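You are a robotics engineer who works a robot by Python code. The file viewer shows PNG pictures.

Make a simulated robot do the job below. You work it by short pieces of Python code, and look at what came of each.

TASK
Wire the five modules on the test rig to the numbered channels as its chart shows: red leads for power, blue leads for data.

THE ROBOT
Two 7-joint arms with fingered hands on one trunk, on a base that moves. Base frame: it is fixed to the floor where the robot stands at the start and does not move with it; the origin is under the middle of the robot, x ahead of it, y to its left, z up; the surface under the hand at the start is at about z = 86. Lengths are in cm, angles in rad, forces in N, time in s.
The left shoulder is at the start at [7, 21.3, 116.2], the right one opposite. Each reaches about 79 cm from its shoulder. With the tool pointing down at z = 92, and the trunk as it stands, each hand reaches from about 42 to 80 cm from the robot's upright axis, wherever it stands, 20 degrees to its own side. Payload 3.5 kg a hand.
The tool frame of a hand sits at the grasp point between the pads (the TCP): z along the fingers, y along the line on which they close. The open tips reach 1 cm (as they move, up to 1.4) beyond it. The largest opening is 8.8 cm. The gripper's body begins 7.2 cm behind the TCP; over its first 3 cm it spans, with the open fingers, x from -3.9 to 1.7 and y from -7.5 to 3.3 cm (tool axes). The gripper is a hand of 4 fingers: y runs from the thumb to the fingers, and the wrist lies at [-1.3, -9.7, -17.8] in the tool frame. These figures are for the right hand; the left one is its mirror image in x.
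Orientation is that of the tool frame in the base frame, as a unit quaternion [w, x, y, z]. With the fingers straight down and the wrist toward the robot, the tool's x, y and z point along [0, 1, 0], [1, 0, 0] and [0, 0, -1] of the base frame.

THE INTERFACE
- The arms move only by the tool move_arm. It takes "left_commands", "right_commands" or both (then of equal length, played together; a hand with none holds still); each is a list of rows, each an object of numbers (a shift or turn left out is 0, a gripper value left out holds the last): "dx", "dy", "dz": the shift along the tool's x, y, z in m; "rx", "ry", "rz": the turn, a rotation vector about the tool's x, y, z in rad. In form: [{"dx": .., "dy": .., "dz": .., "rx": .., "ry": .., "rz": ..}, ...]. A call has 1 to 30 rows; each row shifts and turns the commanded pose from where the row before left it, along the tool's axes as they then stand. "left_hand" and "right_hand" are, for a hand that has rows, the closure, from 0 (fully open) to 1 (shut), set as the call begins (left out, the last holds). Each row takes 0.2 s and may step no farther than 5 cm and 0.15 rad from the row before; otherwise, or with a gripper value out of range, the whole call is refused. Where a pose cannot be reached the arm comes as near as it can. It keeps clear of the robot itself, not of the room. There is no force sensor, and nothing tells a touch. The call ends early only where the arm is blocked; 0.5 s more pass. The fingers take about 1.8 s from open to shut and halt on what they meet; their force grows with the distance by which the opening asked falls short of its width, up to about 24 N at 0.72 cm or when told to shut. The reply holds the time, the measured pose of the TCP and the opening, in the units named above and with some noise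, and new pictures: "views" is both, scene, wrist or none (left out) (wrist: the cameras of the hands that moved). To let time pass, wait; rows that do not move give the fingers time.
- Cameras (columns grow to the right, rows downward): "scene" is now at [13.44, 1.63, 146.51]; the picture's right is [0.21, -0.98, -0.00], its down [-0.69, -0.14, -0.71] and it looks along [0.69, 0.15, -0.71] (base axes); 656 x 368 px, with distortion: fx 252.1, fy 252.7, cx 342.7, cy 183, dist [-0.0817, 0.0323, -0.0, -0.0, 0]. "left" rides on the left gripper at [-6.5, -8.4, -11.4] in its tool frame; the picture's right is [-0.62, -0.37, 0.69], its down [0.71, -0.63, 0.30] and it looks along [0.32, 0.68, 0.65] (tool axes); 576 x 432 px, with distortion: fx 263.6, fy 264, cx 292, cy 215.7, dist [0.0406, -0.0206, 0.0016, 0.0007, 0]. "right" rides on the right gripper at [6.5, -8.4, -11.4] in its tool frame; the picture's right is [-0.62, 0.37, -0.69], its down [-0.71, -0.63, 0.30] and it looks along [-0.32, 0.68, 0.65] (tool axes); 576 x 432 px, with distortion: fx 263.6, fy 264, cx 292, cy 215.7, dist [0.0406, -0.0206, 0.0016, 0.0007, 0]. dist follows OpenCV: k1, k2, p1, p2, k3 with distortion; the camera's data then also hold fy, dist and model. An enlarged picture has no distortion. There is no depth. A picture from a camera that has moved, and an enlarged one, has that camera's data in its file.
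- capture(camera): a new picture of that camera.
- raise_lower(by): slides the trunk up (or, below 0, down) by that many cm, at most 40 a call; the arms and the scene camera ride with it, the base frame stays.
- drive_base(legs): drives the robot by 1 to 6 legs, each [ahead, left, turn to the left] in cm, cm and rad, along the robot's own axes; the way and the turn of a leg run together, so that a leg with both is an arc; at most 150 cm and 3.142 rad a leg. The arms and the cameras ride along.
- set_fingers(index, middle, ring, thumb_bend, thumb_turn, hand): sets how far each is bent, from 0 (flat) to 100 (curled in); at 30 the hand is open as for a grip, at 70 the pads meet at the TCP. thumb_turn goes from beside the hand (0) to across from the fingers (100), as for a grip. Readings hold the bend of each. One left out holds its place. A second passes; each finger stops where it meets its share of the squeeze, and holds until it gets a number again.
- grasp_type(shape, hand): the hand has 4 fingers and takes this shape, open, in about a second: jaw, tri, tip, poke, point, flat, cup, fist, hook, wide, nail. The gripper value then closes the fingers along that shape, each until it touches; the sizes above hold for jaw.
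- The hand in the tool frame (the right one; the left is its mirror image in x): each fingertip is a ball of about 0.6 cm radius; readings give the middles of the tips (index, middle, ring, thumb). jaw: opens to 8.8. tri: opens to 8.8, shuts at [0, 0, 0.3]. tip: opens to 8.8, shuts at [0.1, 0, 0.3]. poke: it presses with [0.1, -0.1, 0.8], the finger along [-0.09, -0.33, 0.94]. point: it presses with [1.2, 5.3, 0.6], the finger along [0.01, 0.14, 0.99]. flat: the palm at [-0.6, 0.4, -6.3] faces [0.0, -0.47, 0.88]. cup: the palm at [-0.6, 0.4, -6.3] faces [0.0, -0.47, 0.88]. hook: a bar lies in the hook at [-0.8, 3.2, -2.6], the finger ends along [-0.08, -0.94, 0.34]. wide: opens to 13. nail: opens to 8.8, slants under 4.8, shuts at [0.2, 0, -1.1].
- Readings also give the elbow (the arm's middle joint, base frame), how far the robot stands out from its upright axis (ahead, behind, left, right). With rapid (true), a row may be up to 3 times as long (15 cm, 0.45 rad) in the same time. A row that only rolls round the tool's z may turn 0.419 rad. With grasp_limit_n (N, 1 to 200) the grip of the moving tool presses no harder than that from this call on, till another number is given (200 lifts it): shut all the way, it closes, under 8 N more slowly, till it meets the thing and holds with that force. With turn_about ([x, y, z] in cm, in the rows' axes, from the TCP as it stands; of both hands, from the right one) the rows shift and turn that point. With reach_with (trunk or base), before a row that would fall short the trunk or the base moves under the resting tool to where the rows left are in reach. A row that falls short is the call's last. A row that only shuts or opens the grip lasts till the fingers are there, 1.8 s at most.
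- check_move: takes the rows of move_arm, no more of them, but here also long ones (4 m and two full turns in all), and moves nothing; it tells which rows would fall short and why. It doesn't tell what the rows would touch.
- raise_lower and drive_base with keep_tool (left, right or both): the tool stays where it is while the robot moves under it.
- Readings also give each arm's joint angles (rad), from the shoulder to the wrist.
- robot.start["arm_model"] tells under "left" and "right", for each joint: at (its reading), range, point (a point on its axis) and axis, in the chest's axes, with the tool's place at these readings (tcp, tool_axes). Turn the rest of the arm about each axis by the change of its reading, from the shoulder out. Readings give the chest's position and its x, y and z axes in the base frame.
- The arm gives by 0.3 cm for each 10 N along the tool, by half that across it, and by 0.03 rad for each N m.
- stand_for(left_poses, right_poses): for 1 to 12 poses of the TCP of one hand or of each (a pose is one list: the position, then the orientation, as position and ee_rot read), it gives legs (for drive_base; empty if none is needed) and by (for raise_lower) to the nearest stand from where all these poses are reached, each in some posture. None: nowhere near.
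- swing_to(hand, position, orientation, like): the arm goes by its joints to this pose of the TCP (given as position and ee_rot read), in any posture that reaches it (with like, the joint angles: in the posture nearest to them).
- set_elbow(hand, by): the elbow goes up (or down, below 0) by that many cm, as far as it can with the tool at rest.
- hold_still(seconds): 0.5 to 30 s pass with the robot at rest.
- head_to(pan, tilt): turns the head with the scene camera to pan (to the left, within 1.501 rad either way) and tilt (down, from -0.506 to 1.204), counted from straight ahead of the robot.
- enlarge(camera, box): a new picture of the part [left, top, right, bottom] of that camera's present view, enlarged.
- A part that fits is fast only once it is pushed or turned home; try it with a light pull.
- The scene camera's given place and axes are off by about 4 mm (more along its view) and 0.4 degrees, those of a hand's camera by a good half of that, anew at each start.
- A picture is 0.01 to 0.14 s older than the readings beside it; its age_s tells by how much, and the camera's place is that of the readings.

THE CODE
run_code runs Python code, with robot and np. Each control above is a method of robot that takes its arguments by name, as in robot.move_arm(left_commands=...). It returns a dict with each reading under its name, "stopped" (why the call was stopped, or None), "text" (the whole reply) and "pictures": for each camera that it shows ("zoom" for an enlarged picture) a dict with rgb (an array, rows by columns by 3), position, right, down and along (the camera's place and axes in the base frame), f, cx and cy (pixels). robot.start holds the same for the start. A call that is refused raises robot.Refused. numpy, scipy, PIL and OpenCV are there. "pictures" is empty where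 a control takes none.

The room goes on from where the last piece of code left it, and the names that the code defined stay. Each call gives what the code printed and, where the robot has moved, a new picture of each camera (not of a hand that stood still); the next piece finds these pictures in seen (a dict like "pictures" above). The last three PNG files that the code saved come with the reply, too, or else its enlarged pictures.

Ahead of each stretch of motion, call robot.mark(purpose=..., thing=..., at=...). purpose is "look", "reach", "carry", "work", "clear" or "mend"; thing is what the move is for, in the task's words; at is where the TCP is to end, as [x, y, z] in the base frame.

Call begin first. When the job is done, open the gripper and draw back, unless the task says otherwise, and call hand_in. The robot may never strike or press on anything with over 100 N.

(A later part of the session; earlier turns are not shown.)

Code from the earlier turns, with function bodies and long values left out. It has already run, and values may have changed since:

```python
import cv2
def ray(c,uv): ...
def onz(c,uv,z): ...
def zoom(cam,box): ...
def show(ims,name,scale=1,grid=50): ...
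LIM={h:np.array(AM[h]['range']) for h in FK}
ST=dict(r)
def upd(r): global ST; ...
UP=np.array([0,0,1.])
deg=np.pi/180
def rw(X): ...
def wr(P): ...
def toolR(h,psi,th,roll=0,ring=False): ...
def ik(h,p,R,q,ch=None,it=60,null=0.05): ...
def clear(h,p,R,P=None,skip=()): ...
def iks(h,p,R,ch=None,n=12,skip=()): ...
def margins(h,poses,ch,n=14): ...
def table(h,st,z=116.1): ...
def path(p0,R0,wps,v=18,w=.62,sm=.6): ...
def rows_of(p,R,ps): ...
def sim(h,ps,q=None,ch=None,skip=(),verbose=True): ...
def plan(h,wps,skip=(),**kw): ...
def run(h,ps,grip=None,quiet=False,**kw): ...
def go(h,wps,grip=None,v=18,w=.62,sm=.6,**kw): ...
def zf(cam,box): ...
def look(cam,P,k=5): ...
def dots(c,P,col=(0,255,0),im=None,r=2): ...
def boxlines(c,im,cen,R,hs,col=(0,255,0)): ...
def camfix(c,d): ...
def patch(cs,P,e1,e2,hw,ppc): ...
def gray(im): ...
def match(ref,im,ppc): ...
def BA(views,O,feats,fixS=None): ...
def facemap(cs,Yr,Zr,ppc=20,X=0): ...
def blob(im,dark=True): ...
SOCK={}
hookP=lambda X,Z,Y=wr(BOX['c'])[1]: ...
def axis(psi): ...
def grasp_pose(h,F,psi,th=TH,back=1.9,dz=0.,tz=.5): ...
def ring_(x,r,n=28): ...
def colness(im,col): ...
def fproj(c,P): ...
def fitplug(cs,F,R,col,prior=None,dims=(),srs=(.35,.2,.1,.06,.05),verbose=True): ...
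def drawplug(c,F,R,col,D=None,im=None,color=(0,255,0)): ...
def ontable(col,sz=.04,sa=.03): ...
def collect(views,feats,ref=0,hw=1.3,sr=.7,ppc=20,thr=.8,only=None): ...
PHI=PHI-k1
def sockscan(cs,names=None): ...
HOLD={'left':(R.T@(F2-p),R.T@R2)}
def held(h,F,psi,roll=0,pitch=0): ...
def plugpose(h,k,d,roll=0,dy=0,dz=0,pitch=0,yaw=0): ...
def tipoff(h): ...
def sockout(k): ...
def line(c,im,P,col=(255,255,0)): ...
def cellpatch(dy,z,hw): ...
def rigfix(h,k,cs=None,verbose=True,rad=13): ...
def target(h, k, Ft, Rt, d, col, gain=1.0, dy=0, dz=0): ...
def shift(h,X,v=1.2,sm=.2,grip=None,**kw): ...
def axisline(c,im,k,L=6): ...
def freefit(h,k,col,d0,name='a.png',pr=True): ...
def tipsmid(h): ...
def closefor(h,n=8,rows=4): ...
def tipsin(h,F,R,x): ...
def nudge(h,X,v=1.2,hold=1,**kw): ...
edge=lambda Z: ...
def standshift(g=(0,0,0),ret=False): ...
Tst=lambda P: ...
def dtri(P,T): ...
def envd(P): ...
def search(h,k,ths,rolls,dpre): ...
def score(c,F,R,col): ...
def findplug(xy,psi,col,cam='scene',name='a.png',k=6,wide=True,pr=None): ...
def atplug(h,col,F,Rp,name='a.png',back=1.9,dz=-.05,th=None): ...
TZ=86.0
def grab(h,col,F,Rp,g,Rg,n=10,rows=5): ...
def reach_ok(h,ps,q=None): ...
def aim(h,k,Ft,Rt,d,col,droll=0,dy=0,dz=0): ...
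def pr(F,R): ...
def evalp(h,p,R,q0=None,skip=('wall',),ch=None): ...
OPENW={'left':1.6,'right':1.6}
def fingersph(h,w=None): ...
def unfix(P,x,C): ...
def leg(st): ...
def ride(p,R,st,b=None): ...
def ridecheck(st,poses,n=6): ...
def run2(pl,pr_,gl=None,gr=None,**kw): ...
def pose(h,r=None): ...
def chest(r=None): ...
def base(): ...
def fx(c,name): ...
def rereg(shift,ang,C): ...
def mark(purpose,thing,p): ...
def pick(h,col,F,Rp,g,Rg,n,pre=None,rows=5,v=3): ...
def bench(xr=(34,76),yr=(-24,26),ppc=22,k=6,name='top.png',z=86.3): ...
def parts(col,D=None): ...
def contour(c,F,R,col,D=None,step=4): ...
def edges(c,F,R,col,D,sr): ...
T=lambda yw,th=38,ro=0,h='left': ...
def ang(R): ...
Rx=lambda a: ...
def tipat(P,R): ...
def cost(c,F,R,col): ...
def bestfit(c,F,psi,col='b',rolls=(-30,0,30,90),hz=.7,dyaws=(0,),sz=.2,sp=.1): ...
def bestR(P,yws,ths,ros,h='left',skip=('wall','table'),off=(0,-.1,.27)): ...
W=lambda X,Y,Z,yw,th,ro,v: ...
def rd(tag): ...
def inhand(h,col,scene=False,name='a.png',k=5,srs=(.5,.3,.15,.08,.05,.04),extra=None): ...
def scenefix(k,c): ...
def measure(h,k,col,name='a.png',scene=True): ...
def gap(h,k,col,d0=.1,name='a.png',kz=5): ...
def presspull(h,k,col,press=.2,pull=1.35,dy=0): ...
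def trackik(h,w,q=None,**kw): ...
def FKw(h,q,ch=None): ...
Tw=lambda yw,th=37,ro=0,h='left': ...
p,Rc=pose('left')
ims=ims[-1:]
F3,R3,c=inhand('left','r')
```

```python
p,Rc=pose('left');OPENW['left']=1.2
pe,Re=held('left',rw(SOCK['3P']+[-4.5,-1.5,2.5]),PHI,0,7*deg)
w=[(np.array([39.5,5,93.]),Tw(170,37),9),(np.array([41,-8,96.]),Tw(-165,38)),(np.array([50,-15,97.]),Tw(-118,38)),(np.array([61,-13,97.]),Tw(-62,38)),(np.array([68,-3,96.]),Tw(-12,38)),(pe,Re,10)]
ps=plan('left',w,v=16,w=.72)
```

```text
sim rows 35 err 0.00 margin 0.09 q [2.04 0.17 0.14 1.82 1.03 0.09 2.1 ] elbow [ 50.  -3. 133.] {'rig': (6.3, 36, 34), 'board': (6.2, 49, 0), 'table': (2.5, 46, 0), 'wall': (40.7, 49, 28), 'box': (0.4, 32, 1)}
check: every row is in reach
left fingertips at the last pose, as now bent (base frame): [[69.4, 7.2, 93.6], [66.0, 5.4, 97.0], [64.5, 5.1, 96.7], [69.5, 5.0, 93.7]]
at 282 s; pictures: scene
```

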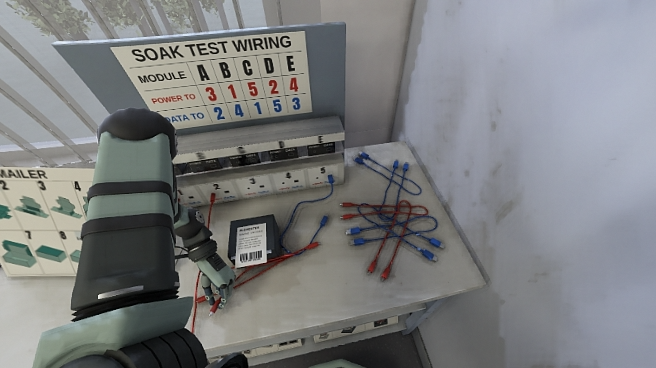

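```python
def trace(h,ps):
    q=np.array(ST[h+'_joint angles']);o=[]
    for p_,R_ in ps:
        q,e,P=ik(h,p_,R_,q,it=25,null=.1);m=np.minimum(q-LIM[h][:,0],LIM[h][:,1]-q);o.append('%.2f/%d'%(m.min(),m.argmin()))
    print(' '.join(o))
w=[(np.array([40,11,92.]),Tw(160,35),7),(np.array([39.5,4,94.5]),Tw(174,37),12),(np.array([43,-9,96.]),Tw(-165,38)),(np.array([53,-16,96.5]),Tw(-118,38)),(np.array([63,-14,96.5]),Tw(-62,38)),(np.array([68.5,-3,96.]),Tw(-12,38)),(pe,Re,10)]
ps=plan('left',w,v=16,w=.72);trace('left',ps)
```

```text
sim rows 37 err 0.00 margin 0.20 q [2.04 0.19 0.15 1.82 1.04 0.09 2.09] elbow [ 50.  -3. 133.] {'rig': (6.3, 36, 35), 'board': (6.1, 49, 0), 'table': (2.5, 46, 0), 'wall': (40.2, 36, 24), 'box': (0.5, 32, 0)}
check: every row is in reach
left fingertips at the last pose, as now bent (base frame): [[69.3, 7.2, 93.6], [66.0, 5.4, 97.0], [64.5, 5.1, 96.8], [69.5, 5.0, 93.7]]
0.70/3 0.67/3 0.62/3 0.57/3 0.52/3 0.48/3 0.43/3 0.39/3 0.37/3 0.35/3 0.33/3 0.32/3 0.31/3 0.30/3 0.28/3 0.27/3 0.25/3 0.24/3 0.22/3 0.20/3 0.20/3 0.20/3 0.21/3 0.24/3 0.28/3 0.30/3 0.34/3 0.39/3 0.43/4 0.39/4 0.38/4 0.38/4 0.39/4 0.40/4 0.41/4 0.42/4 0.42/4
at 282 s; pictures: scene
```

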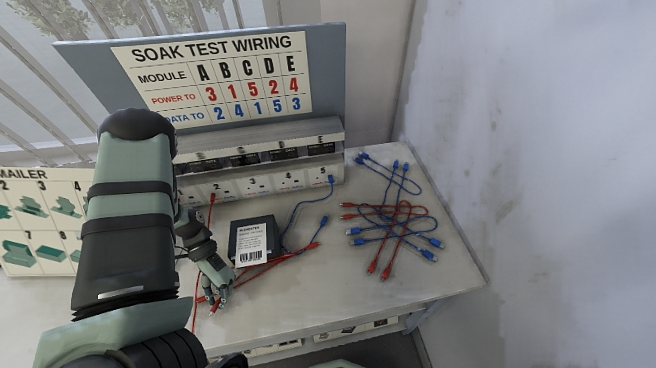

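```python
mark('carry','red lead plug to channel 3 power',pe)
run('left',ps,grip=1.0,grasp_limit_n=7)
Ft,Rt=measure('left','3P','r')
```

```text
t 290.7 left [69.14  5.99 93.95] err [0.04 0.22 0.22] [-0.2 -0.1 -0.2] open 0.0 q [2.05 0.21 0.16 1.84 1.06 0.11 2.09] chest z 122.01
 in tool [-1.68  0.15  1.33] was [-1.65 -0.03  1.39] tilt 29.3 yaw -0.0 roll -0.3 open 0.0 tipdist 0.87 score [0. 0.] edges 0
 hand front [-4.34 -1.13  2.83] tip [-3.37 -1.14  2.95] yaw -0.6 pitch 7.1 roll 0.1 tips [[-1.82, 0.36, 0.02], [-2.11, -0.46, -0.02]]
at 291 s; pictures: scene, left, a.png
```

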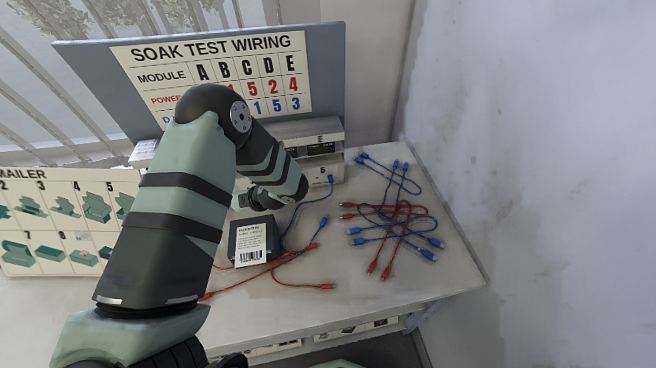

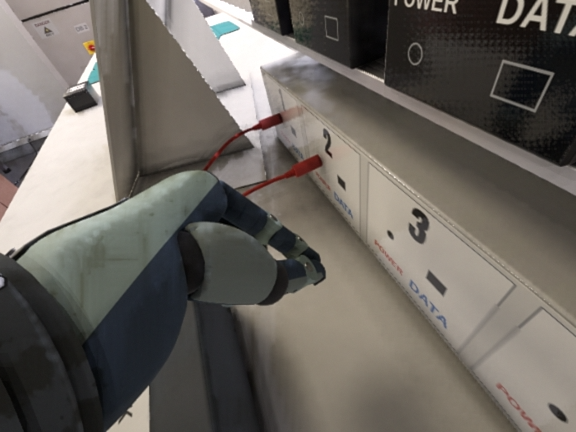

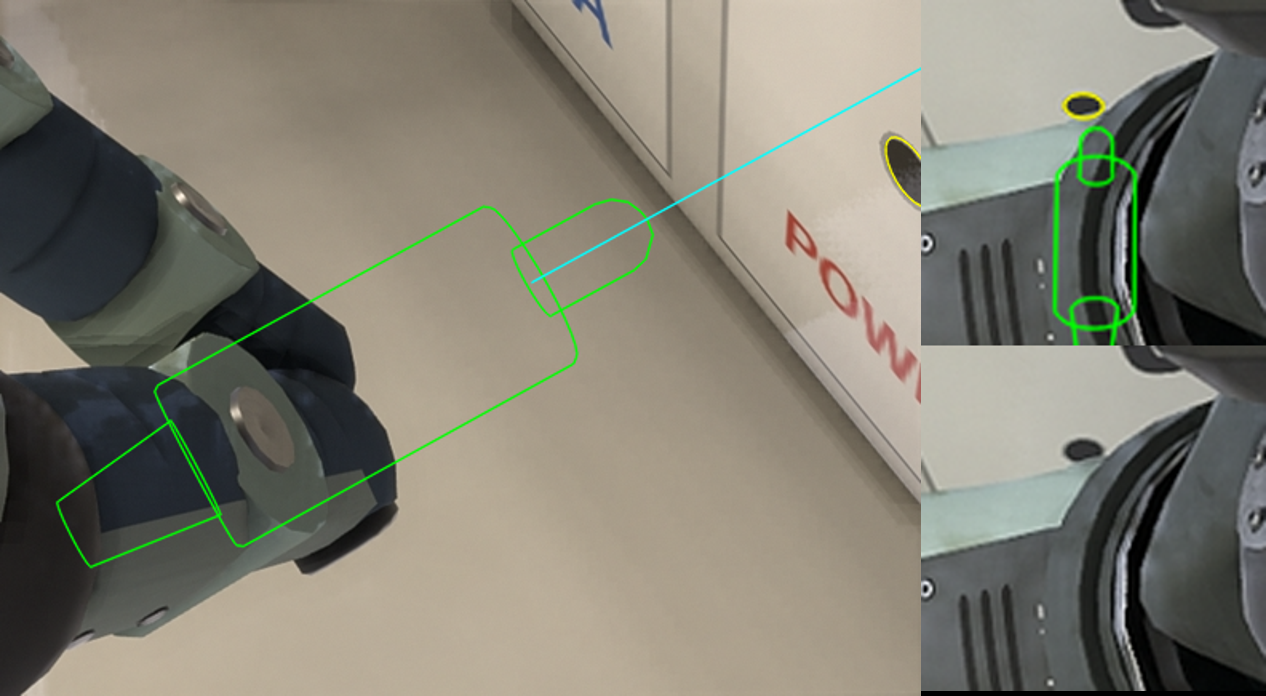

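```python
cs=bench((34,76),(-24,26),20,6)
c=fx(robot.capture(camera='scene')['pictures']['scene'],'scene');a=onz(c,(332,286),TZ+.65);b=onz(c,(322,286),TZ+.65);ps0=np.arctan2(*(a-b)[[1,0]])
Fr,Rr_,psi=findplug(a[:2],ps0,'r');OPENW['left']=2.6
g,Rg=grasp_pose('left',Fr,psi,38*deg,back=1.7,dz=.1,tz=.33)
print([(o[0],o[1],o[2].round(1).tolist()) for o in iks('left',g,Rg,n=14,skip=('table',))[:3]])
```

```text
fit r F [ 44.055 -16.109  86.662] yaw -93.6 pitch 0.5 roll -0.0 n [50] {}
 score [0.95 0.04]
[(0.07, 6.8, [0.8, 1.1, 1.0, 2.4, -1.1, 0.8, -1.7]), (0.07, 6.8, [1.1, 1.0, 0.6, 2.4, -1.3, 0.9, -1.6]), (0.07, 6.8, [1.1, 0.9, 0.5, 2.4, -1.3, 0.9, -1.6])]
at 291 s; pictures: top.png, a.png
```

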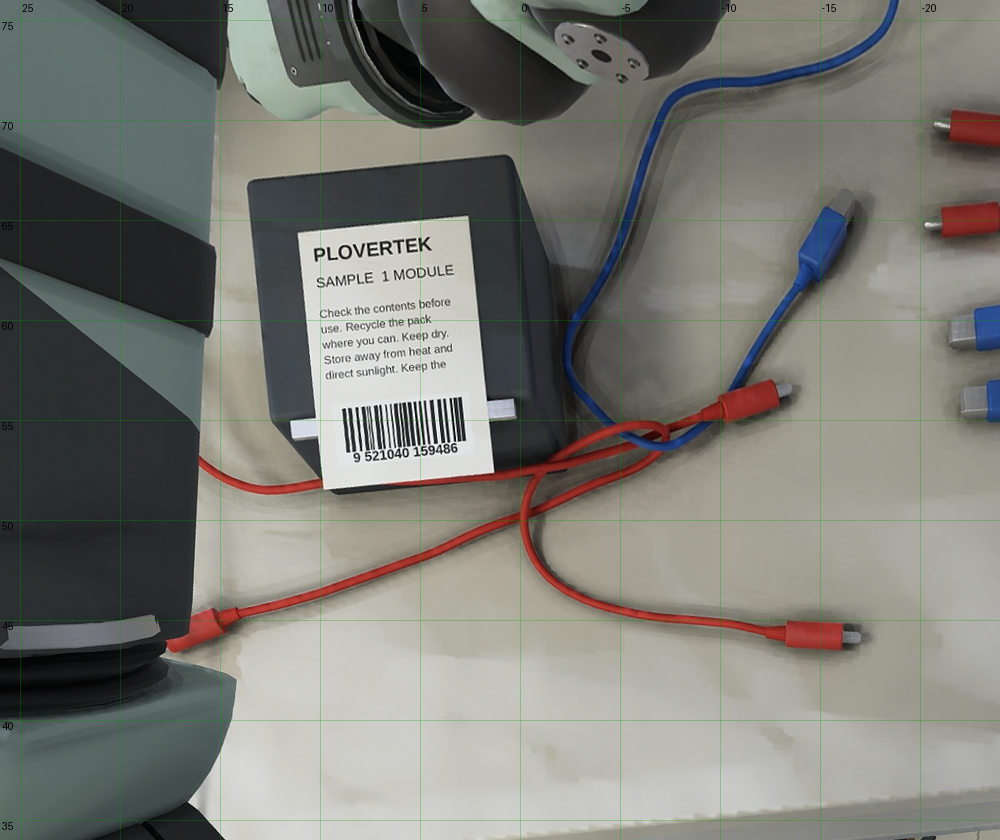

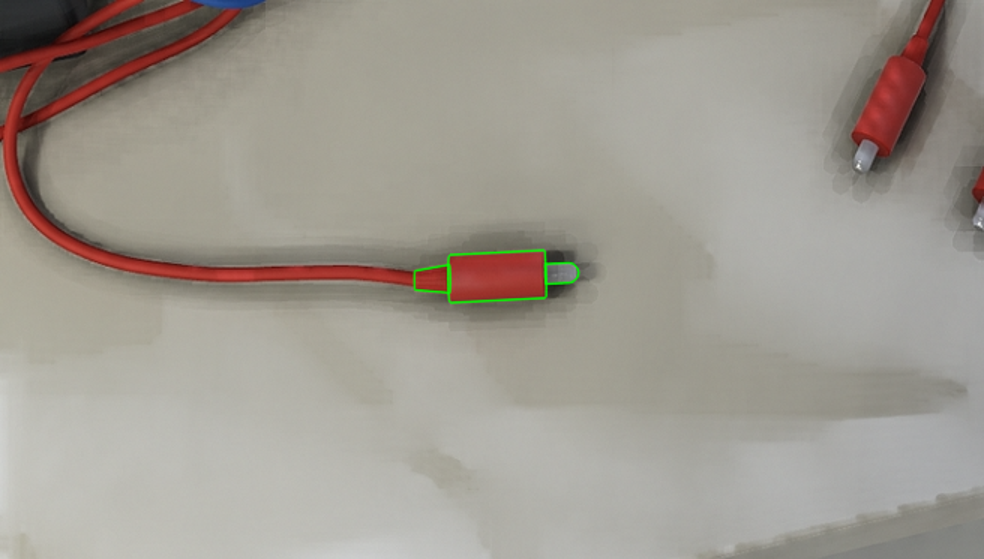

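```python
mark('mend','dropped red plug',g)
r=upd(robot.raise_lower(by=5));print(r['time'],ST['chest position'],pose('left')[0])
r=upd(robot.grasp_type(shape='nail',hand='left'));print(r['time'],ST['left_fingertips'],ST['left_bend'],ST['left_opening'])
p,Rc=pose('left');OPENW['left']=2.6
g,Rg=grasp_pose('left',Fr,psi,38*deg,back=1.7,dz=.1,tz=-1.1)
w=[(np.array([63,-9,99.]),Tw(-45,38)),(np.array([51,-16,96.]),Tw(-90,38)),(g+UP*3.5,Rg,10)]
ps=plan('left',w,v=18,w=.72);trace('left',ps)
```

```text
291.9 [8.59, -13.34, 127.21] [69.27  5.99 98.72]
292.8 [[0.02, 4.8, 0.28], [0.8, -0.3, -4.24], [2.11, -0.59, -4.83], [0.01, -4.71, 0.14]] [31.0, 95.0, 96.0, 33.0, 98.0] 8.18
sim rows 20 err 0.01 margin 0.12 q [ 0.92  0.94  0.79  2.33 -1.17  0.84 -1.59] elbow [ 45.  19. 114.] {'rig': (6.4, 43, 0), 'board': (12.6, 53, 17), 'table': (2.9, 46, 19), 'wall': (42.4, 36, 7), 'box': (5.1, 46, 4)}
check: every row is in reach
left fingertips at the last pose, as now bent (base frame): [[48.9, -15.6, 89.4], [44.0, -12.1, 92.2], [43.8, -10.6, 91.9], [39.1, -14.9, 89.4]]
0.41/4 0.43/4 0.44/4 0.45/4 0.41/3 0.36/3 0.31/3 0.27/3 0.22/3 0.17/3 0.13/3 0.12/3 0.13/3 0.12/3 0.13/3 0.14/3 0.15/3 0.17/3 0.18/3 0.18/3
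at 294 s; pictures: scene, right, left
```

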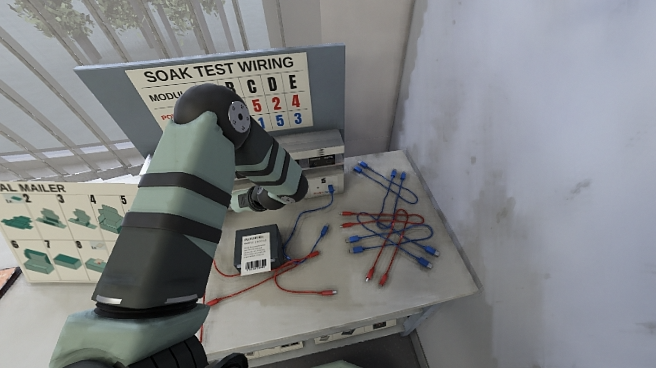

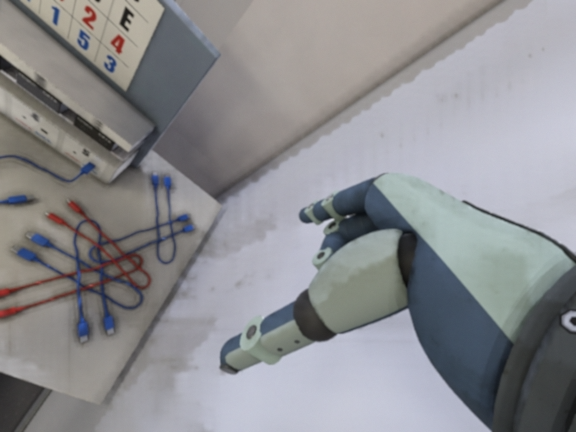

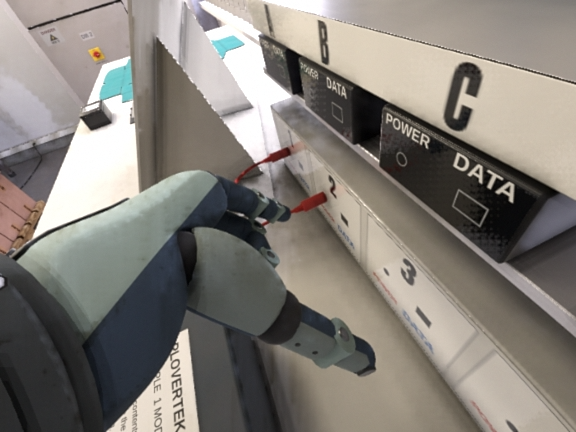

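```python
run('left',ps,grip=.73)
print(ST['left_fingertips'],ST['left_bend'])
c=look('left',[Fr-Rr_[:,0]*1.5+UP*2],3);show([c],'a.png',scale=2)
```

```text
t 300.8 left [ 44.09 -15.15  89.49] err [-0.03 -0.06  0.1 ] [ 0.1 -0.2 -0.2] open 2.39 q [ 1.13  0.76  0.45  2.33 -1.45  0.88 -1.56] chest z 127.09
[[-0.22, 1.77, -1.01], [0.88, -0.3, -3.97], [2.09, -0.61, -4.64], [-0.17, -1.92, -1.05]] [70.0, 93.0, 95.0, 50.0, 100.0]
at 301 s; pictures: scene, left, a.png
```

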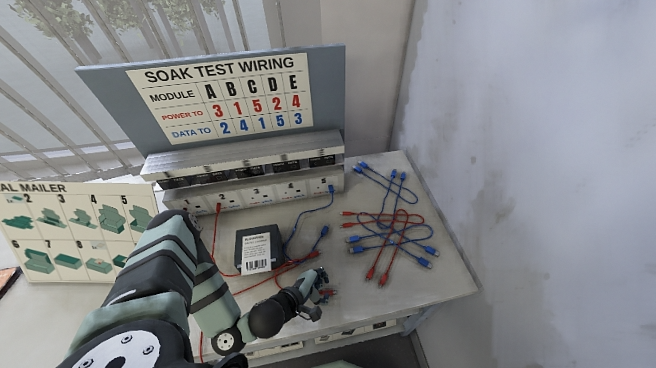

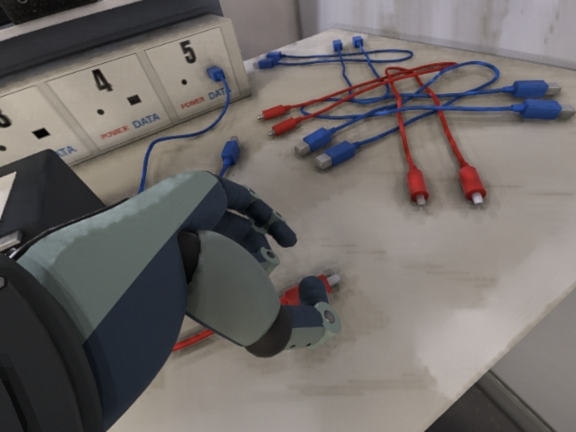

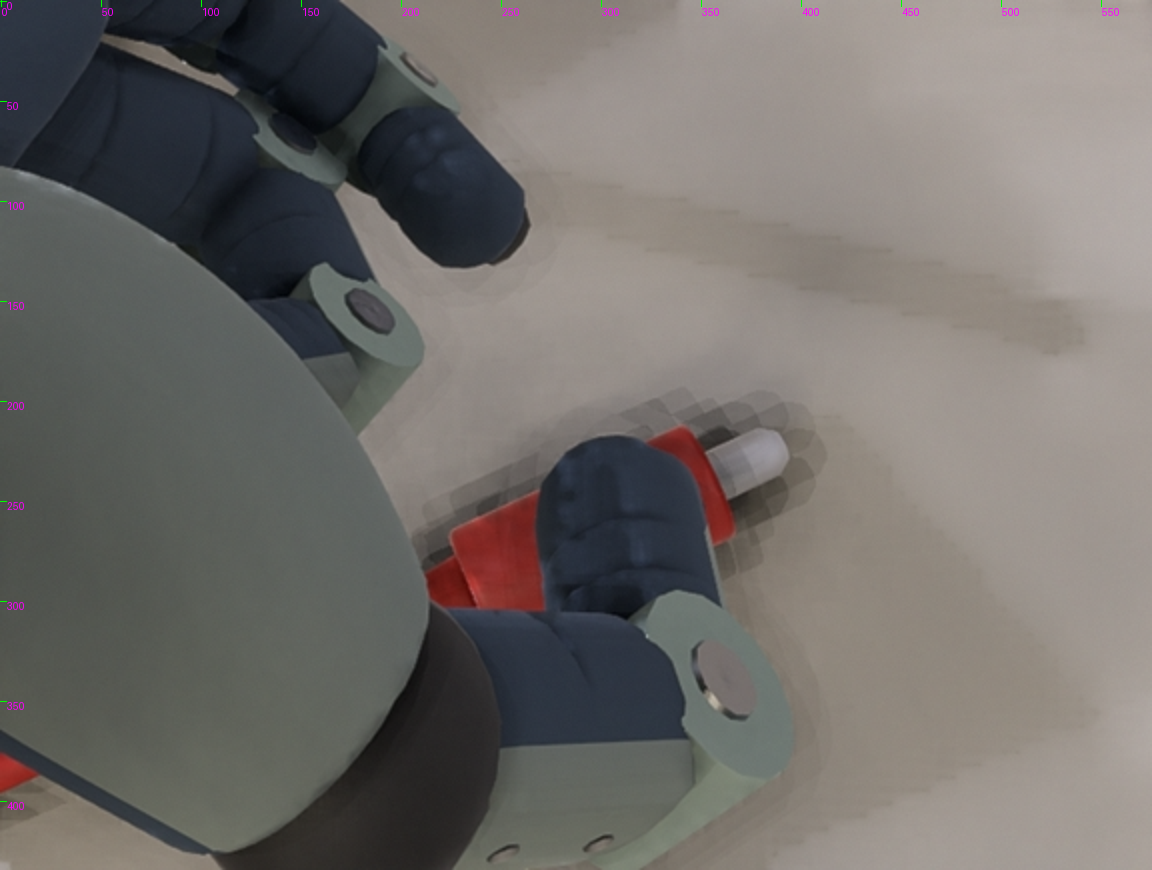

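```python
r=upd(robot.grasp_type(shape='tip',hand='left'))
g,Rg=grasp_pose('left',Fr,psi,39*deg,back=1.7,dz=.1,tz=.3)
p,Rc=pose('left');run('left',path(p,Rc,[(g+UP*1.3,Rg,1.2)],sm=.3),grip=.76)
F2,R2,g,Rg=atplug('left','r',Fr,Rr_,back=1.7,dz=.1,th=39*deg);print(wr(F2),wr(tipsmid('left')),ST['left_fingertips'])
```

```text
t 303.8 left [ 44.2  -14.33  88.34] err [ 0.03 -0.11  0.05] [-0.1 -0.2  0. ] open 2.05 q [ 1.02  0.89  0.6   2.29 -1.27  0.78 -1.51] chest z 127.09
fit r F [ 44.    -16.011  86.63 ] yaw -93.5 pitch -0.1 roll -0.0 n [85] {}
 score [0.51 0.  ] tips in plug frame [[-1.54, 1.56, 1.49], [-1.57, -1.64, 1.59]] move [-0.08  0.22 -1.34] [ 0.   0.2 -0.1]
[-33.827 -18.477   0.54 ] [-33.618 -16.939   2.079] [[0.02, 1.46, 0.27], [0.71, -0.23, -3.97], [2.17, -0.61, -4.64], [-0.02, -1.74, 0.17]]
at 304 s; pictures: scene, left, a.png
```

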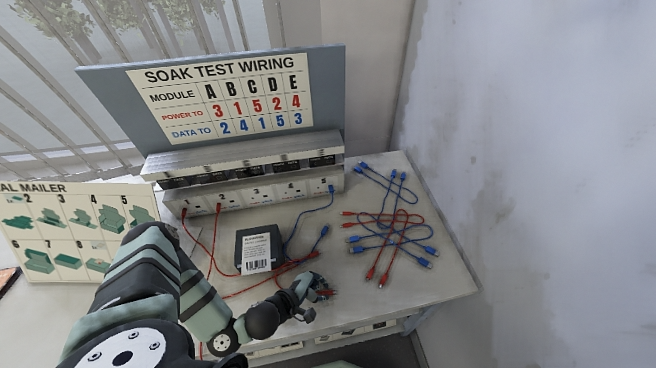

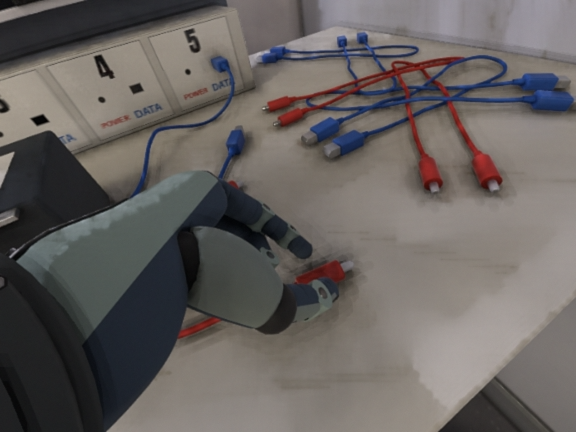

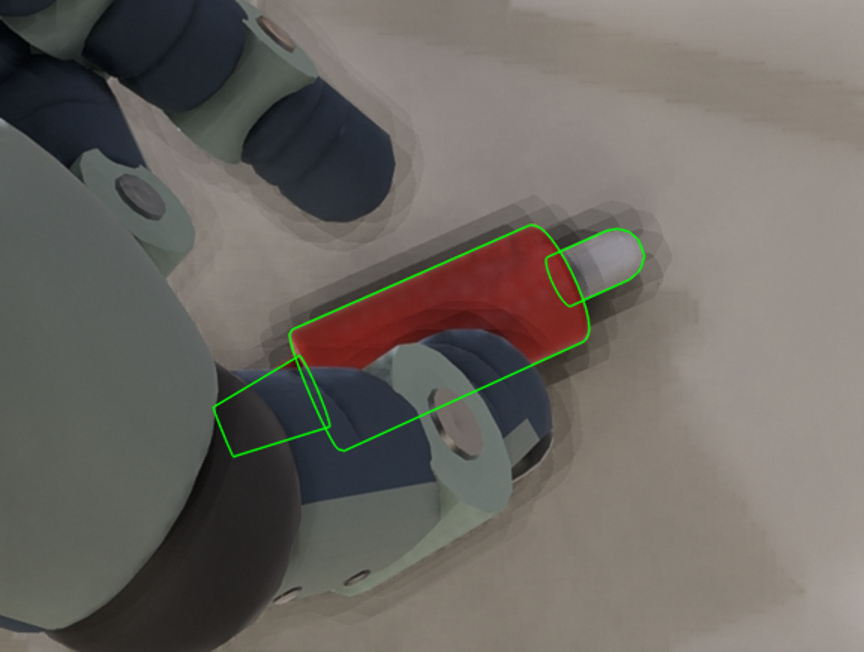

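```python
c=look('left',[Fr-Rr_[:,0]*1.5],4);p,Rc=pose('left')
def intool(c,uv,xp):
    o,d=ray(c,uv);o=Rc.T@(o-p);d=Rc.T@d;return o+d*(xp-o[0])/d[0]
for nm,uv,xs in [('middle DIP disc',(140/1.5,195/1.5),(0,.2,.4)),('index DIP disc',(275/1.5,33/1.5),(-.7,-.5,-.3)),('thumb IP disc',(455/1.5,423/1.5),(-1,-.8,-.6))]:
    print(nm,[intool(c,uv,x_).round(2) for x_ in xs])
ft=np.array(ST['left_fingertips'])@Rc.T+p
im=dots(c,ft,r=4)
for t in ft[[0,3]]:
    u=fproj(c,np.array([t]))[0];cv2.circle(im,(int(u[0]),int(u[1])),int(.6*c['f']/np.linalg.norm(t-c['position'])),(255,255,0),1)
cs_=look('scene',[p],6)
show([im],'a.png',scale=1.5);show([cs_],'b.png',scale=2)
```

```text
middle DIP disc [array([ 0.  , -0.27, -3.36]), array([ 0.2 , -0.01, -3.09]), array([ 0.4 ,  0.24, -2.82])]
index DIP disc [array([-0.7 ,  1.81, -1.28]), array([-0.5 ,  2.18, -0.9 ]), array([-0.3 ,  2.54, -0.52])]
thumb IP disc [array([-1.  , -3.11, -2.39]), array([-0.8 , -2.91, -2.04]), array([-0.6 , -2.71, -1.68])]
at 304 s; pictures: a.png, b.png
```

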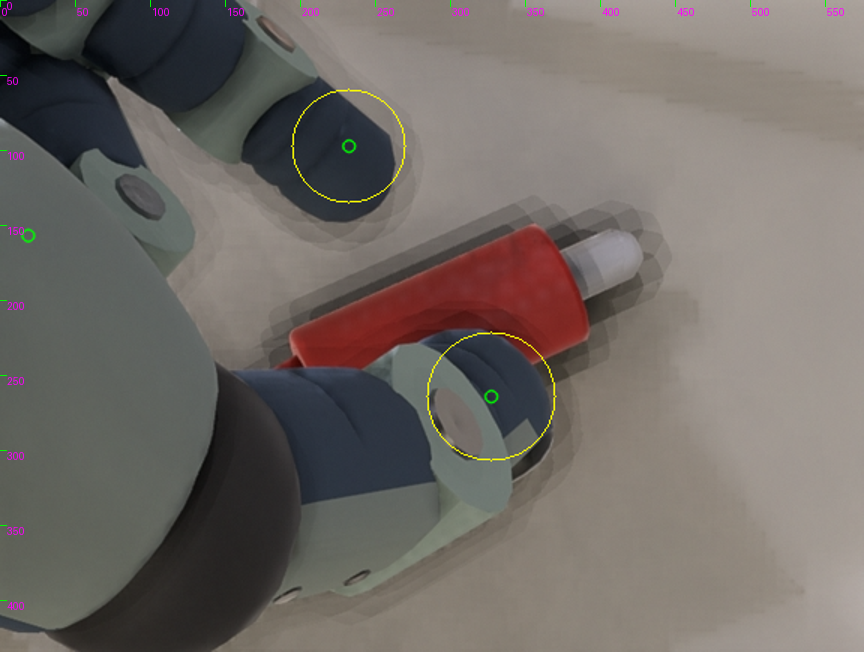

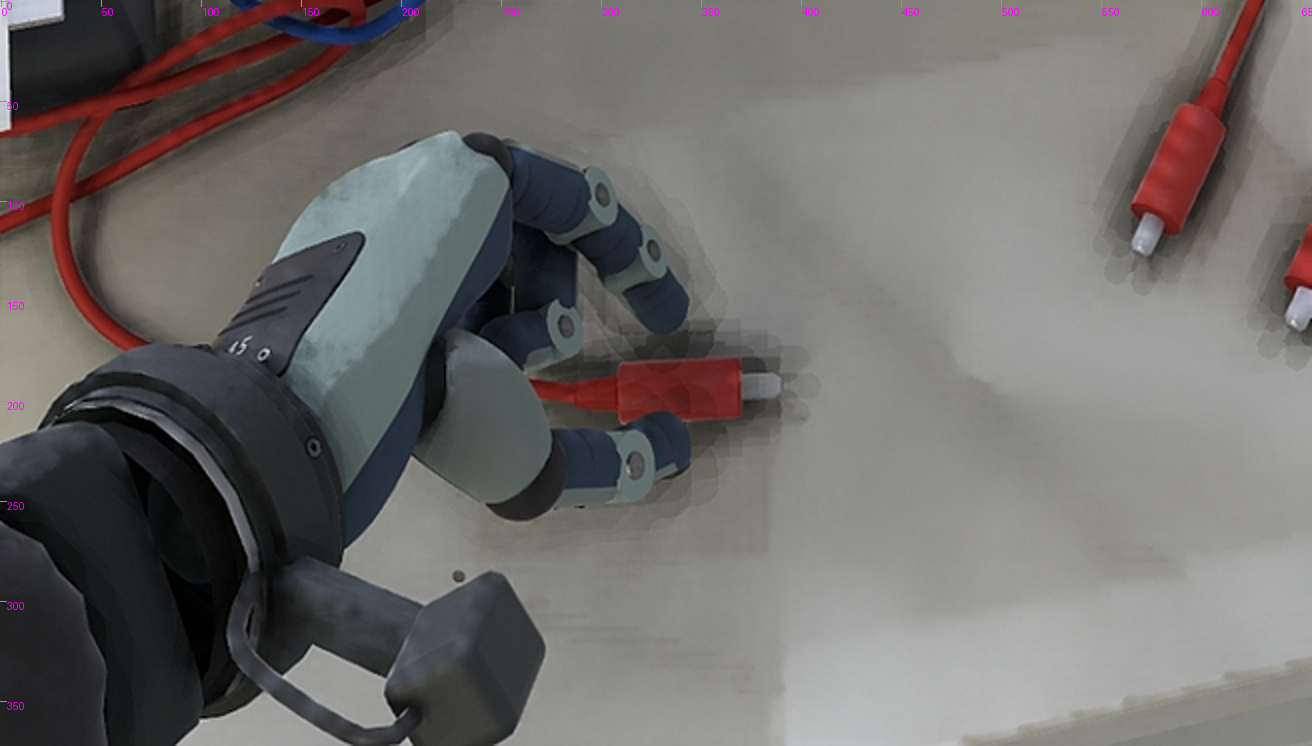

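```python
p,Rc=pose('left');g=p+R2@[-.15,.07,-1.38]
run('left',path(p,Rc,[(g,Rc)],v=2.5,sm=.3));print(wr(tipsmid('left')),np.array(ST['left_fingertips'])[[0,3]].ravel())
ims=[zoom('left',[270,215,390,305])['rgb']]
closefor('left',5,6);ims.append(zoom('left',[270,215,390,305])['rgb'])
p,Rc=pose('left');HOLD['left']=(Rc.T@(F2-p),Rc.T@R2)
F3,R3,c=inhand('left','r',extra=lambda F,R:[R[2,0]/.03]);print(tipoff('left'),wr(F3),wr(tipsmid('left')),ST['left_bend'])
show(ims,'b.png',scale=1.2);cs_=look('scene',[p],6);show([cs_['rgb'][90:280,220:450]],'c.png',scale=4,grid=0)
```

```text
t 305.1 left [ 44.17 -14.16  87.1 ] err [-0.11  0.02  0.14] [0. 0. 0.] open 2.12 q [ 1.    0.87  0.59  2.24 -1.26  0.77 -1.46] chest z 127.09
[-33.599 -16.819   0.838] [-0.05  1.54  0.33 -0.02 -1.74  0.17]
t 306.8 open 0.4 [-0.16  0.92  0.37 -0.13 -1.19  0.25]
 in tool [-1.34 -0.15  1.59] was [-1.33 -0.16  1.69] tilt 39.7 yaw -0.3 roll 0.1 open 0.4 tipdist 2.11 score [0.63 0.  ] edges 117
[[-1.69, 1.07, 0.19], [-1.78, -1.05, 0.26]] [-33.813 -18.423   0.625] [-33.511 -16.718   0.861] [65.0, 97.0, 99.0, 66.0, 100.0]
at 307 s; pictures: scene, left, a.png, b.png, c.png
```

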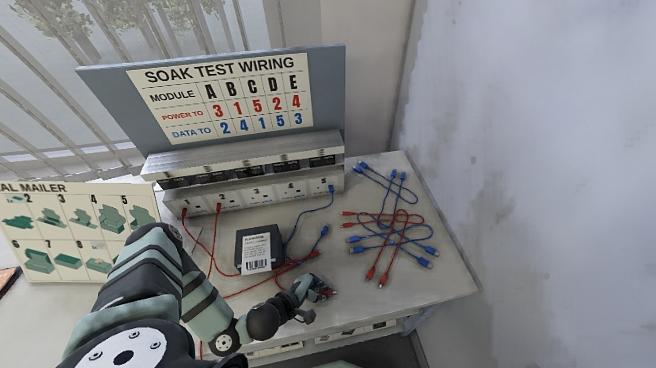

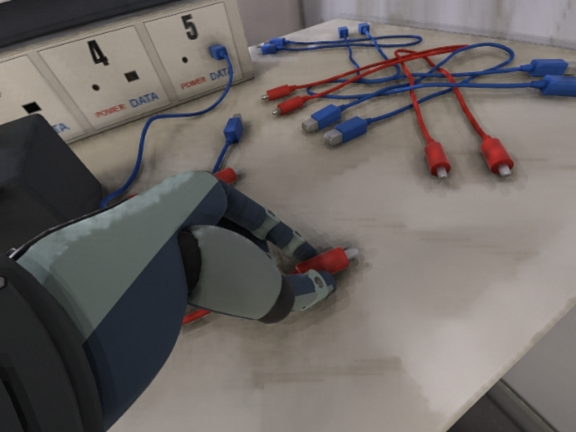

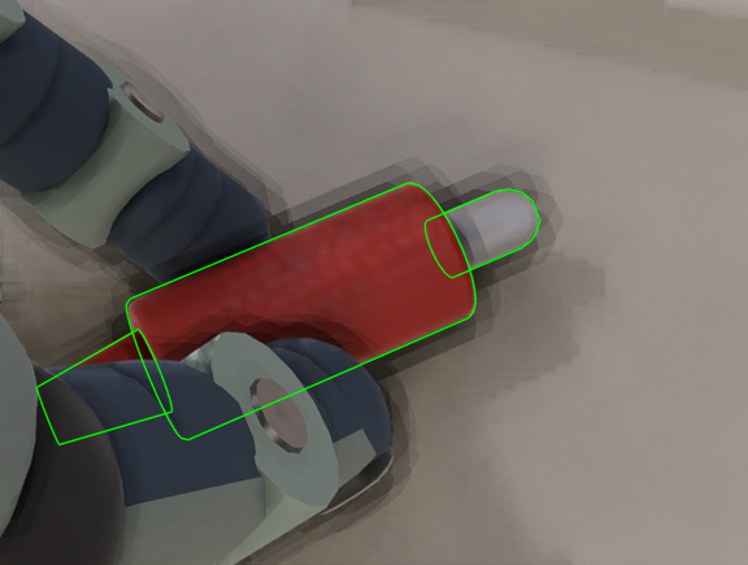

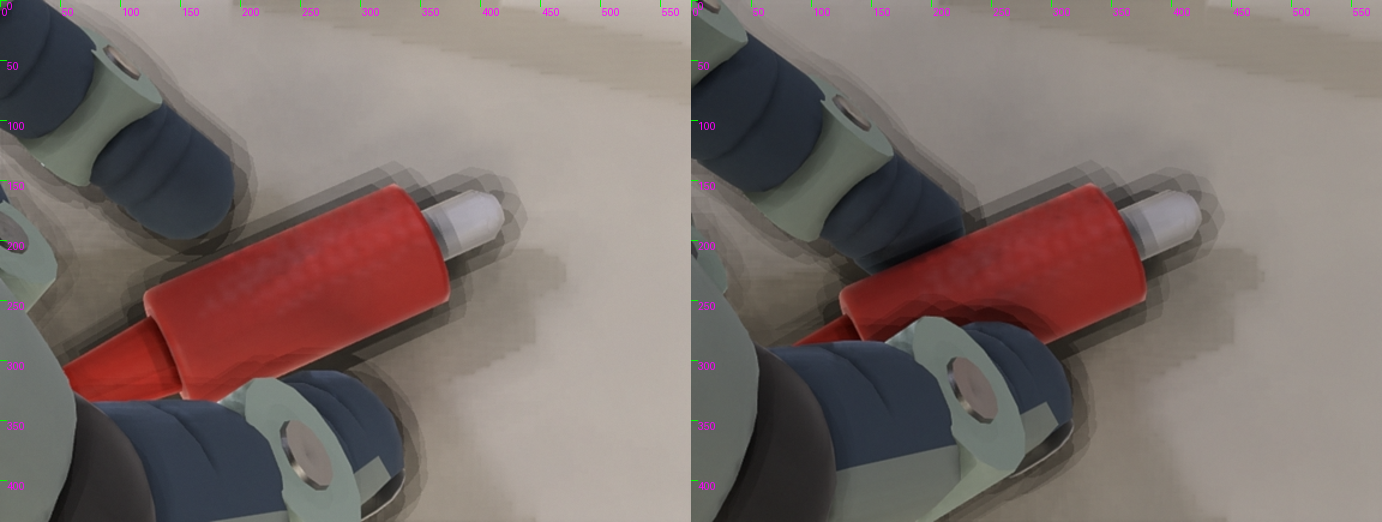

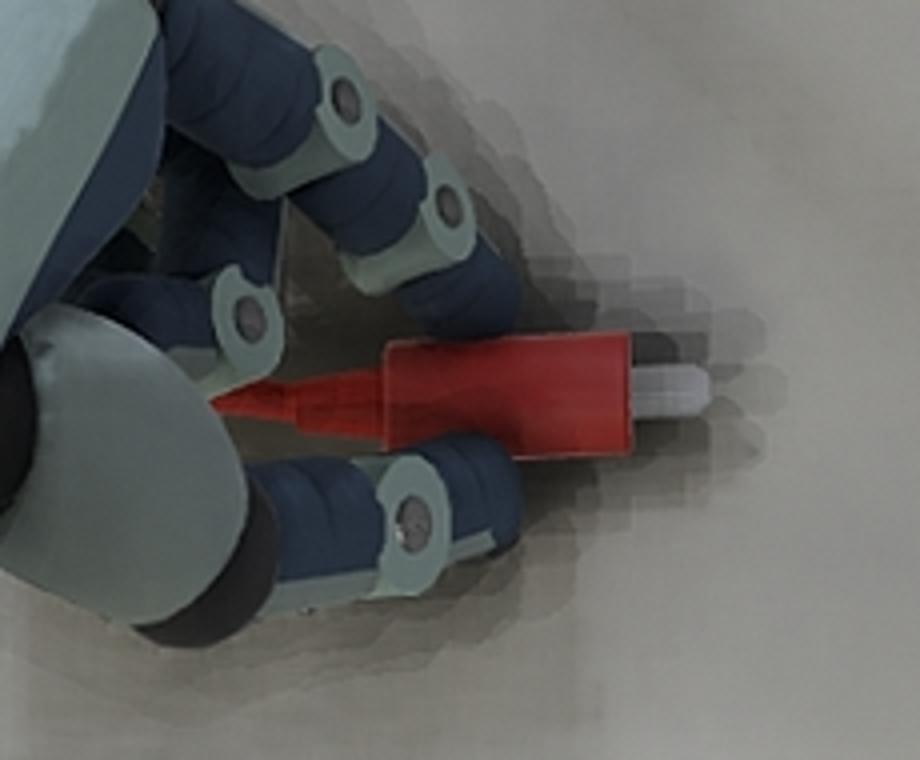

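```python
p,Rc=pose('left')
def st(tag):
    print(tag,'tcp z %.2f'%pose('left')[0][2],'tipsZ %.2f'%wr(tipsmid('left'))[2],'open',ST['left_opening'],np.array(ST['left_fingertips'])[[0,3]].ravel())
    c=fx(zoom('left',[270,215,390,305]),'left');F,R,_=fitplug([c],F2,R2,'r',prior=ontable('r',.3,.03),srs=(.3,.15,.08,.05),verbose=False)
    print('   plug in tool',(pose('left')[1].T@(F-c['position'])).round(2),'cam z %.2f'%c['position'][2]);return c['rgb']
run('left',[(p,Rc)]*2,grip=.77,quiet=True);ims=[st('open')]
for dz in (.15,.15):
    p,Rc=pose('left');run('left',[(p-UP*dz,Rc)]*2,quiet=True);ims.append(st('down'))
show(ims,'a.png',scale=.9)
```

```text
open tcp z 87.04 tipsZ 0.85 open 2.22 [-0.07  1.42  0.22 -0.08 -1.29  0.15]
   plug in tool [ 4.88  7.97 12.93] cam z 99.81
down tcp z 87.07 tipsZ 0.82 open 2.09 [ 0.    1.62  0.31 -0.08 -1.7   0.18]
   plug in tool [ 4.92  7.87 12.9 ] cam z 99.77
down tcp z 87.09 tipsZ 0.80 open 1.89 [ 0.    1.62  0.31 -0.04 -1.61  0.24]
   plug in tool [ 4.88  7.96 12.99] cam z 99.79
at 311 s; pictures: scene, left, a.png
```

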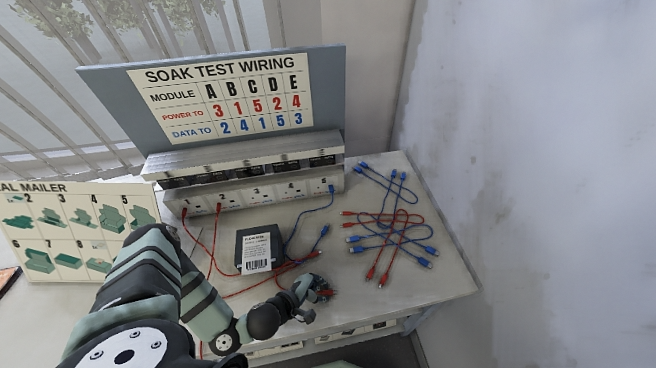

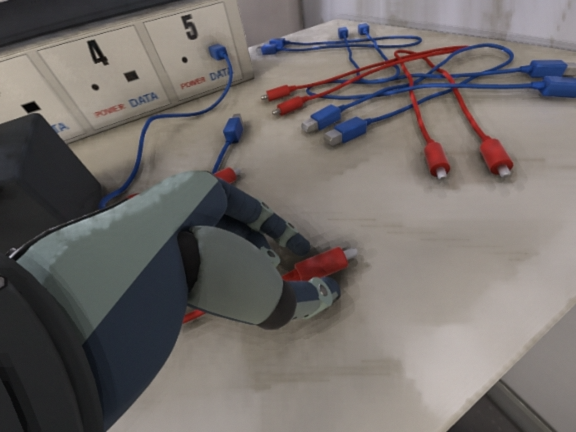

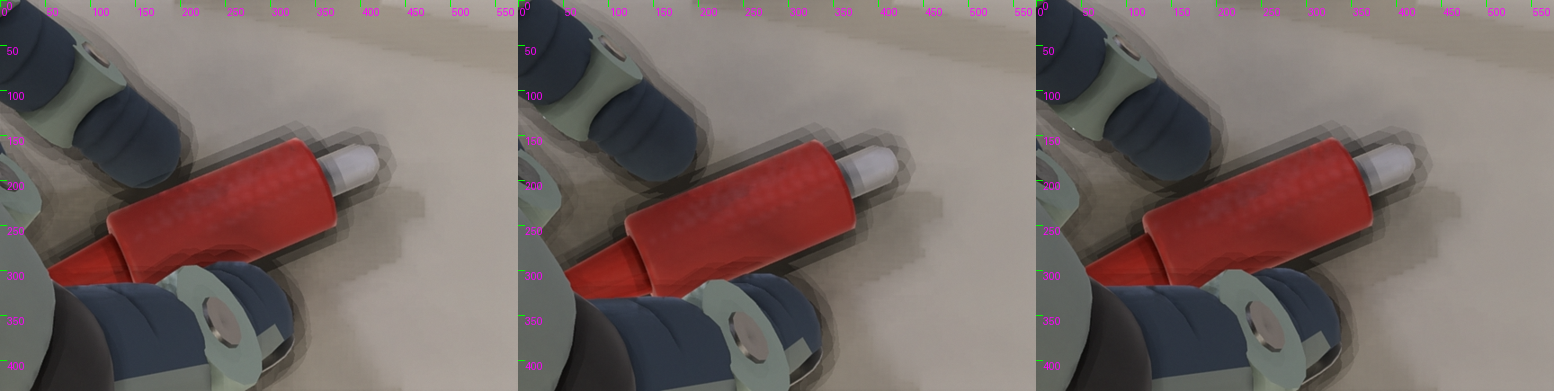

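```python
p,Rc=pose('left');G=F2-R2[:,0]*1.75;psi=np.arctan2(R2[1,0],R2[0,0])
Rg=toolR('left',psi,10*deg);g=G-Rg@[0,-.07,.3]
pc=p-UP*.42   # where the commanded pose stands
ps=path(pc,Rc,[(p+UP*.8,Rc,3),(g+UP*.9,Rg)],w=.6,sm=.3);sim('left',ps)
def runfrom(h,p0,R0,ps,grip=None,**kw):
    a={h+'_commands':rows_of(p0,R0,ps)};a.update(kw)
    if grip is not None: a[h+'_hand']=grip
    r=upd(robot.move_arm(**a));print('t',r['time'],h,pose(h)[0],'err',(pose(h)[0]-ps[-1][0]).round(2),'open',ST[h+'_opening'],r['stopped']);return r
runfrom('left',pc,Rc,ps,grip=.76)
c=look('left',[G],4);F2,R2,_=fitplug([c],F2,R2,'r',prior=ontable('r',.1,.05),srs=(.4,.2,.1,.05));o=tipsin('left',F2,R2,np.zeros(6))
show([drawplug(c,F2,R2,'r')],'a.png',scale=1.3)
```

```text
sim rows 8 err 16.42 margin 0.01 q [-0.17  0.19  2.35  2.32 -1.46  1.09 -2.99] elbow [22.  8. 98.] {'rig': (23.3, 53, 0), 'board': (12.7, 53, 0), 'table': (0.3, 46, 0), 'wall': (40.0, 36, 7), 'box': (6.5, 13, 0)}
t 313.2 left [ 44.31 -14.03  87.78] err [ 0.13  0.19 -0.05] open 2.13 None
fit r F [ 44.004 -15.998  86.581] yaw -92.5 pitch -4.0 roll 0.1 n [121] {}
 tips in plug frame [[-1.92, 1.84, 0.78], [-1.99, -1.51, 0.76]]
at 313 s; pictures: scene, left, a.png
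```

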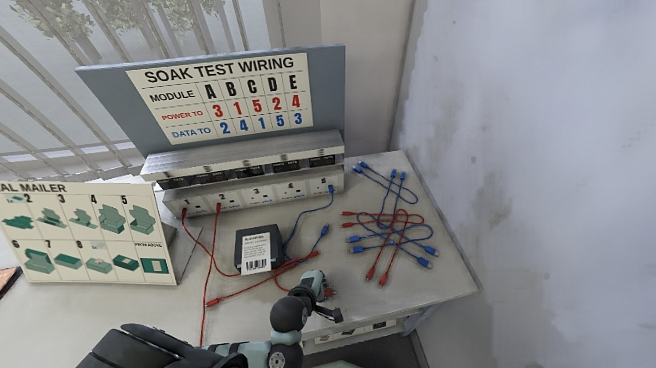

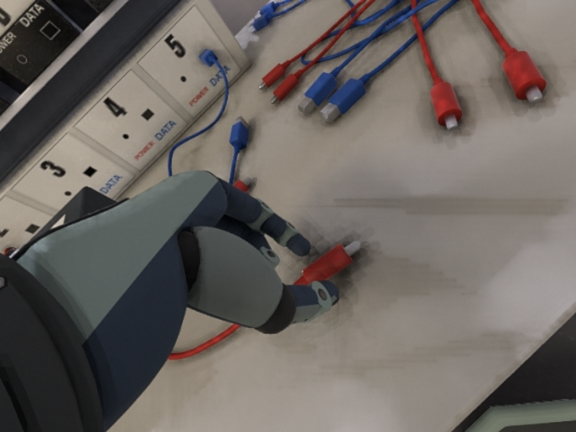

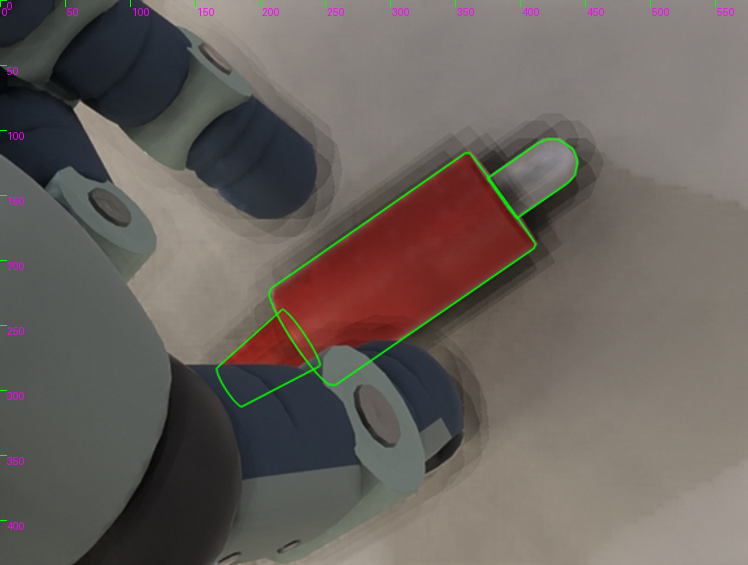

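```python
print(np.round(ST['left_joint angles'],2),ST['left_elbow'],ST['chest position'])
q=np.array(ST['left_joint angles']);p,Rc=pose('left');q,e,P=ik('left',p,Rc,q,it=10,null=0);print(P.round(0),clear('left',p,Rc,P))
F2,R2,_=fitplug([c],F2,R2,'r',prior=ontable('r',.05,.01),srs=(.2,.1,.05));o=tipsin('left',F2,R2,np.zeros(6))
G=F2-R2[:,0]*1.75;psi=np.arctan2(R2[1,0],R2[0,0])
w=[(G-toolR('left',psi,t*deg)@[0,-.07,.3]+UP*z,toolR('left',psi,t*deg)) for t,z in ((10,.05),(28,.2),(46,.3))]
plan('left',w,v=3);
```

```text
[-0.06  0.56  2.04  2.34 -1.47  1.11 -3.02] [28.7, 15.77, 100.87] [8.29, -13.41, 127.18]
[[ 20.  -3. 127.]
 [ 23.   3. 127.]
 [ 25.   8. 120.]
 [ 29.  16. 101.]
 [ 28.  -6. 103.]
 [ 35.  -7. 104.]
 [ 38.  -9. 100.]] {'rig': (29.2, 41), 'board': (21.2, 53), 'table': (1.8, 43), 'wall': (41.5, 36), 'box': (8.4, 32)}
fit r F [ 43.959 -15.976  86.658] yaw -94.9 pitch -0.2 roll -0.0 n [112] {}
 tips in plug frame [[-1.92, 1.81, 0.83], [-1.85, -1.54, 0.82]]
sim rows 10 err 4.05 margin 0.01 q [ 0.17  1.12  1.69  2.2  -0.68  0.5  -1.47] elbow [ 36.  25. 112.] {'rig': (29.0, 41, 8), 'board': (17.7, 53, 4), 'table': (0.3, 46, 8), 'wall': (40.9, 36, 2), 'box': (5.8, 11, 9)}
check: every row is in reach
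left fingertips at the last pose, as now bent (base frame): [[45.7, -14.4, 86.8], [44.2, -10.7, 89.2], [44.0, -9.1, 88.8], [42.5, -14.1, 86.8]]
at 313 s; pictures: scene
```

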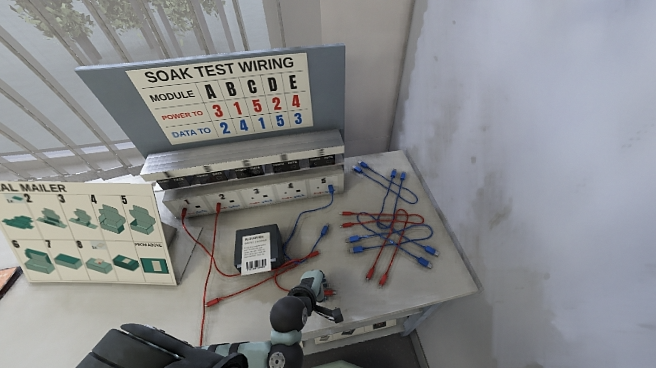

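```python
p,Rc=pose('left');g=p+R2@[.15,-.1,-.78]
run('left',path(p,Rc,[(g,Rc)],v=2,sm=.3));print(wr(tipsmid('left')),np.array(ST['left_fingertips'])[[0,3]].ravel())
ims=[zoom('left',[270,215,390,305])['rgb']]
closefor('left',5,6);ims.append(zoom('left',[270,215,390,305])['rgb'])
p,Rc=pose('left');HOLD['left']=(Rc.T@(F2-p),Rc.T@R2)
F3,R3,c=inhand('left','r',extra=lambda F,R:[R[2,0]/.02]);print(tipoff('left'),wr(F3),wr(tipsmid('left')),ST['left_bend'])
show(ims,'b.png',scale=1.2)
```

```text
t 314.4 left [ 44.17 -14.13  87.03] err [-0.03  0.04  0.03] [-0.  -0.2  0. ] open 2.17 q [-0.1   0.57  2.08  2.31 -1.35  1.09 -2.92] chest z 127.17
[-33.561 -16.679   0.694] [ 0.    1.62  0.31  0.   -1.79  0.2 ]
t 316.5 open 0.84 [-0.07  0.85  0.34 -0.14 -1.23  0.34]
 in tool [-1.74 -0.23  0.84] was [-1.66 -0.06  0.85] tilt 16.6 yaw -0.5 roll 0.3 open 0.84 tipdist 2.08 score [0.63 0.01] edges 91
[[-1.76, 1.06, 0.01], [-1.67, -1.02, 0.02]] [-34.046 -18.484   0.603] [-33.727 -16.8     0.631] [67.0, 99.0, 100.0, 65.0, 100.0]
at 317 s; pictures: scene, left, a.png, b.png
```

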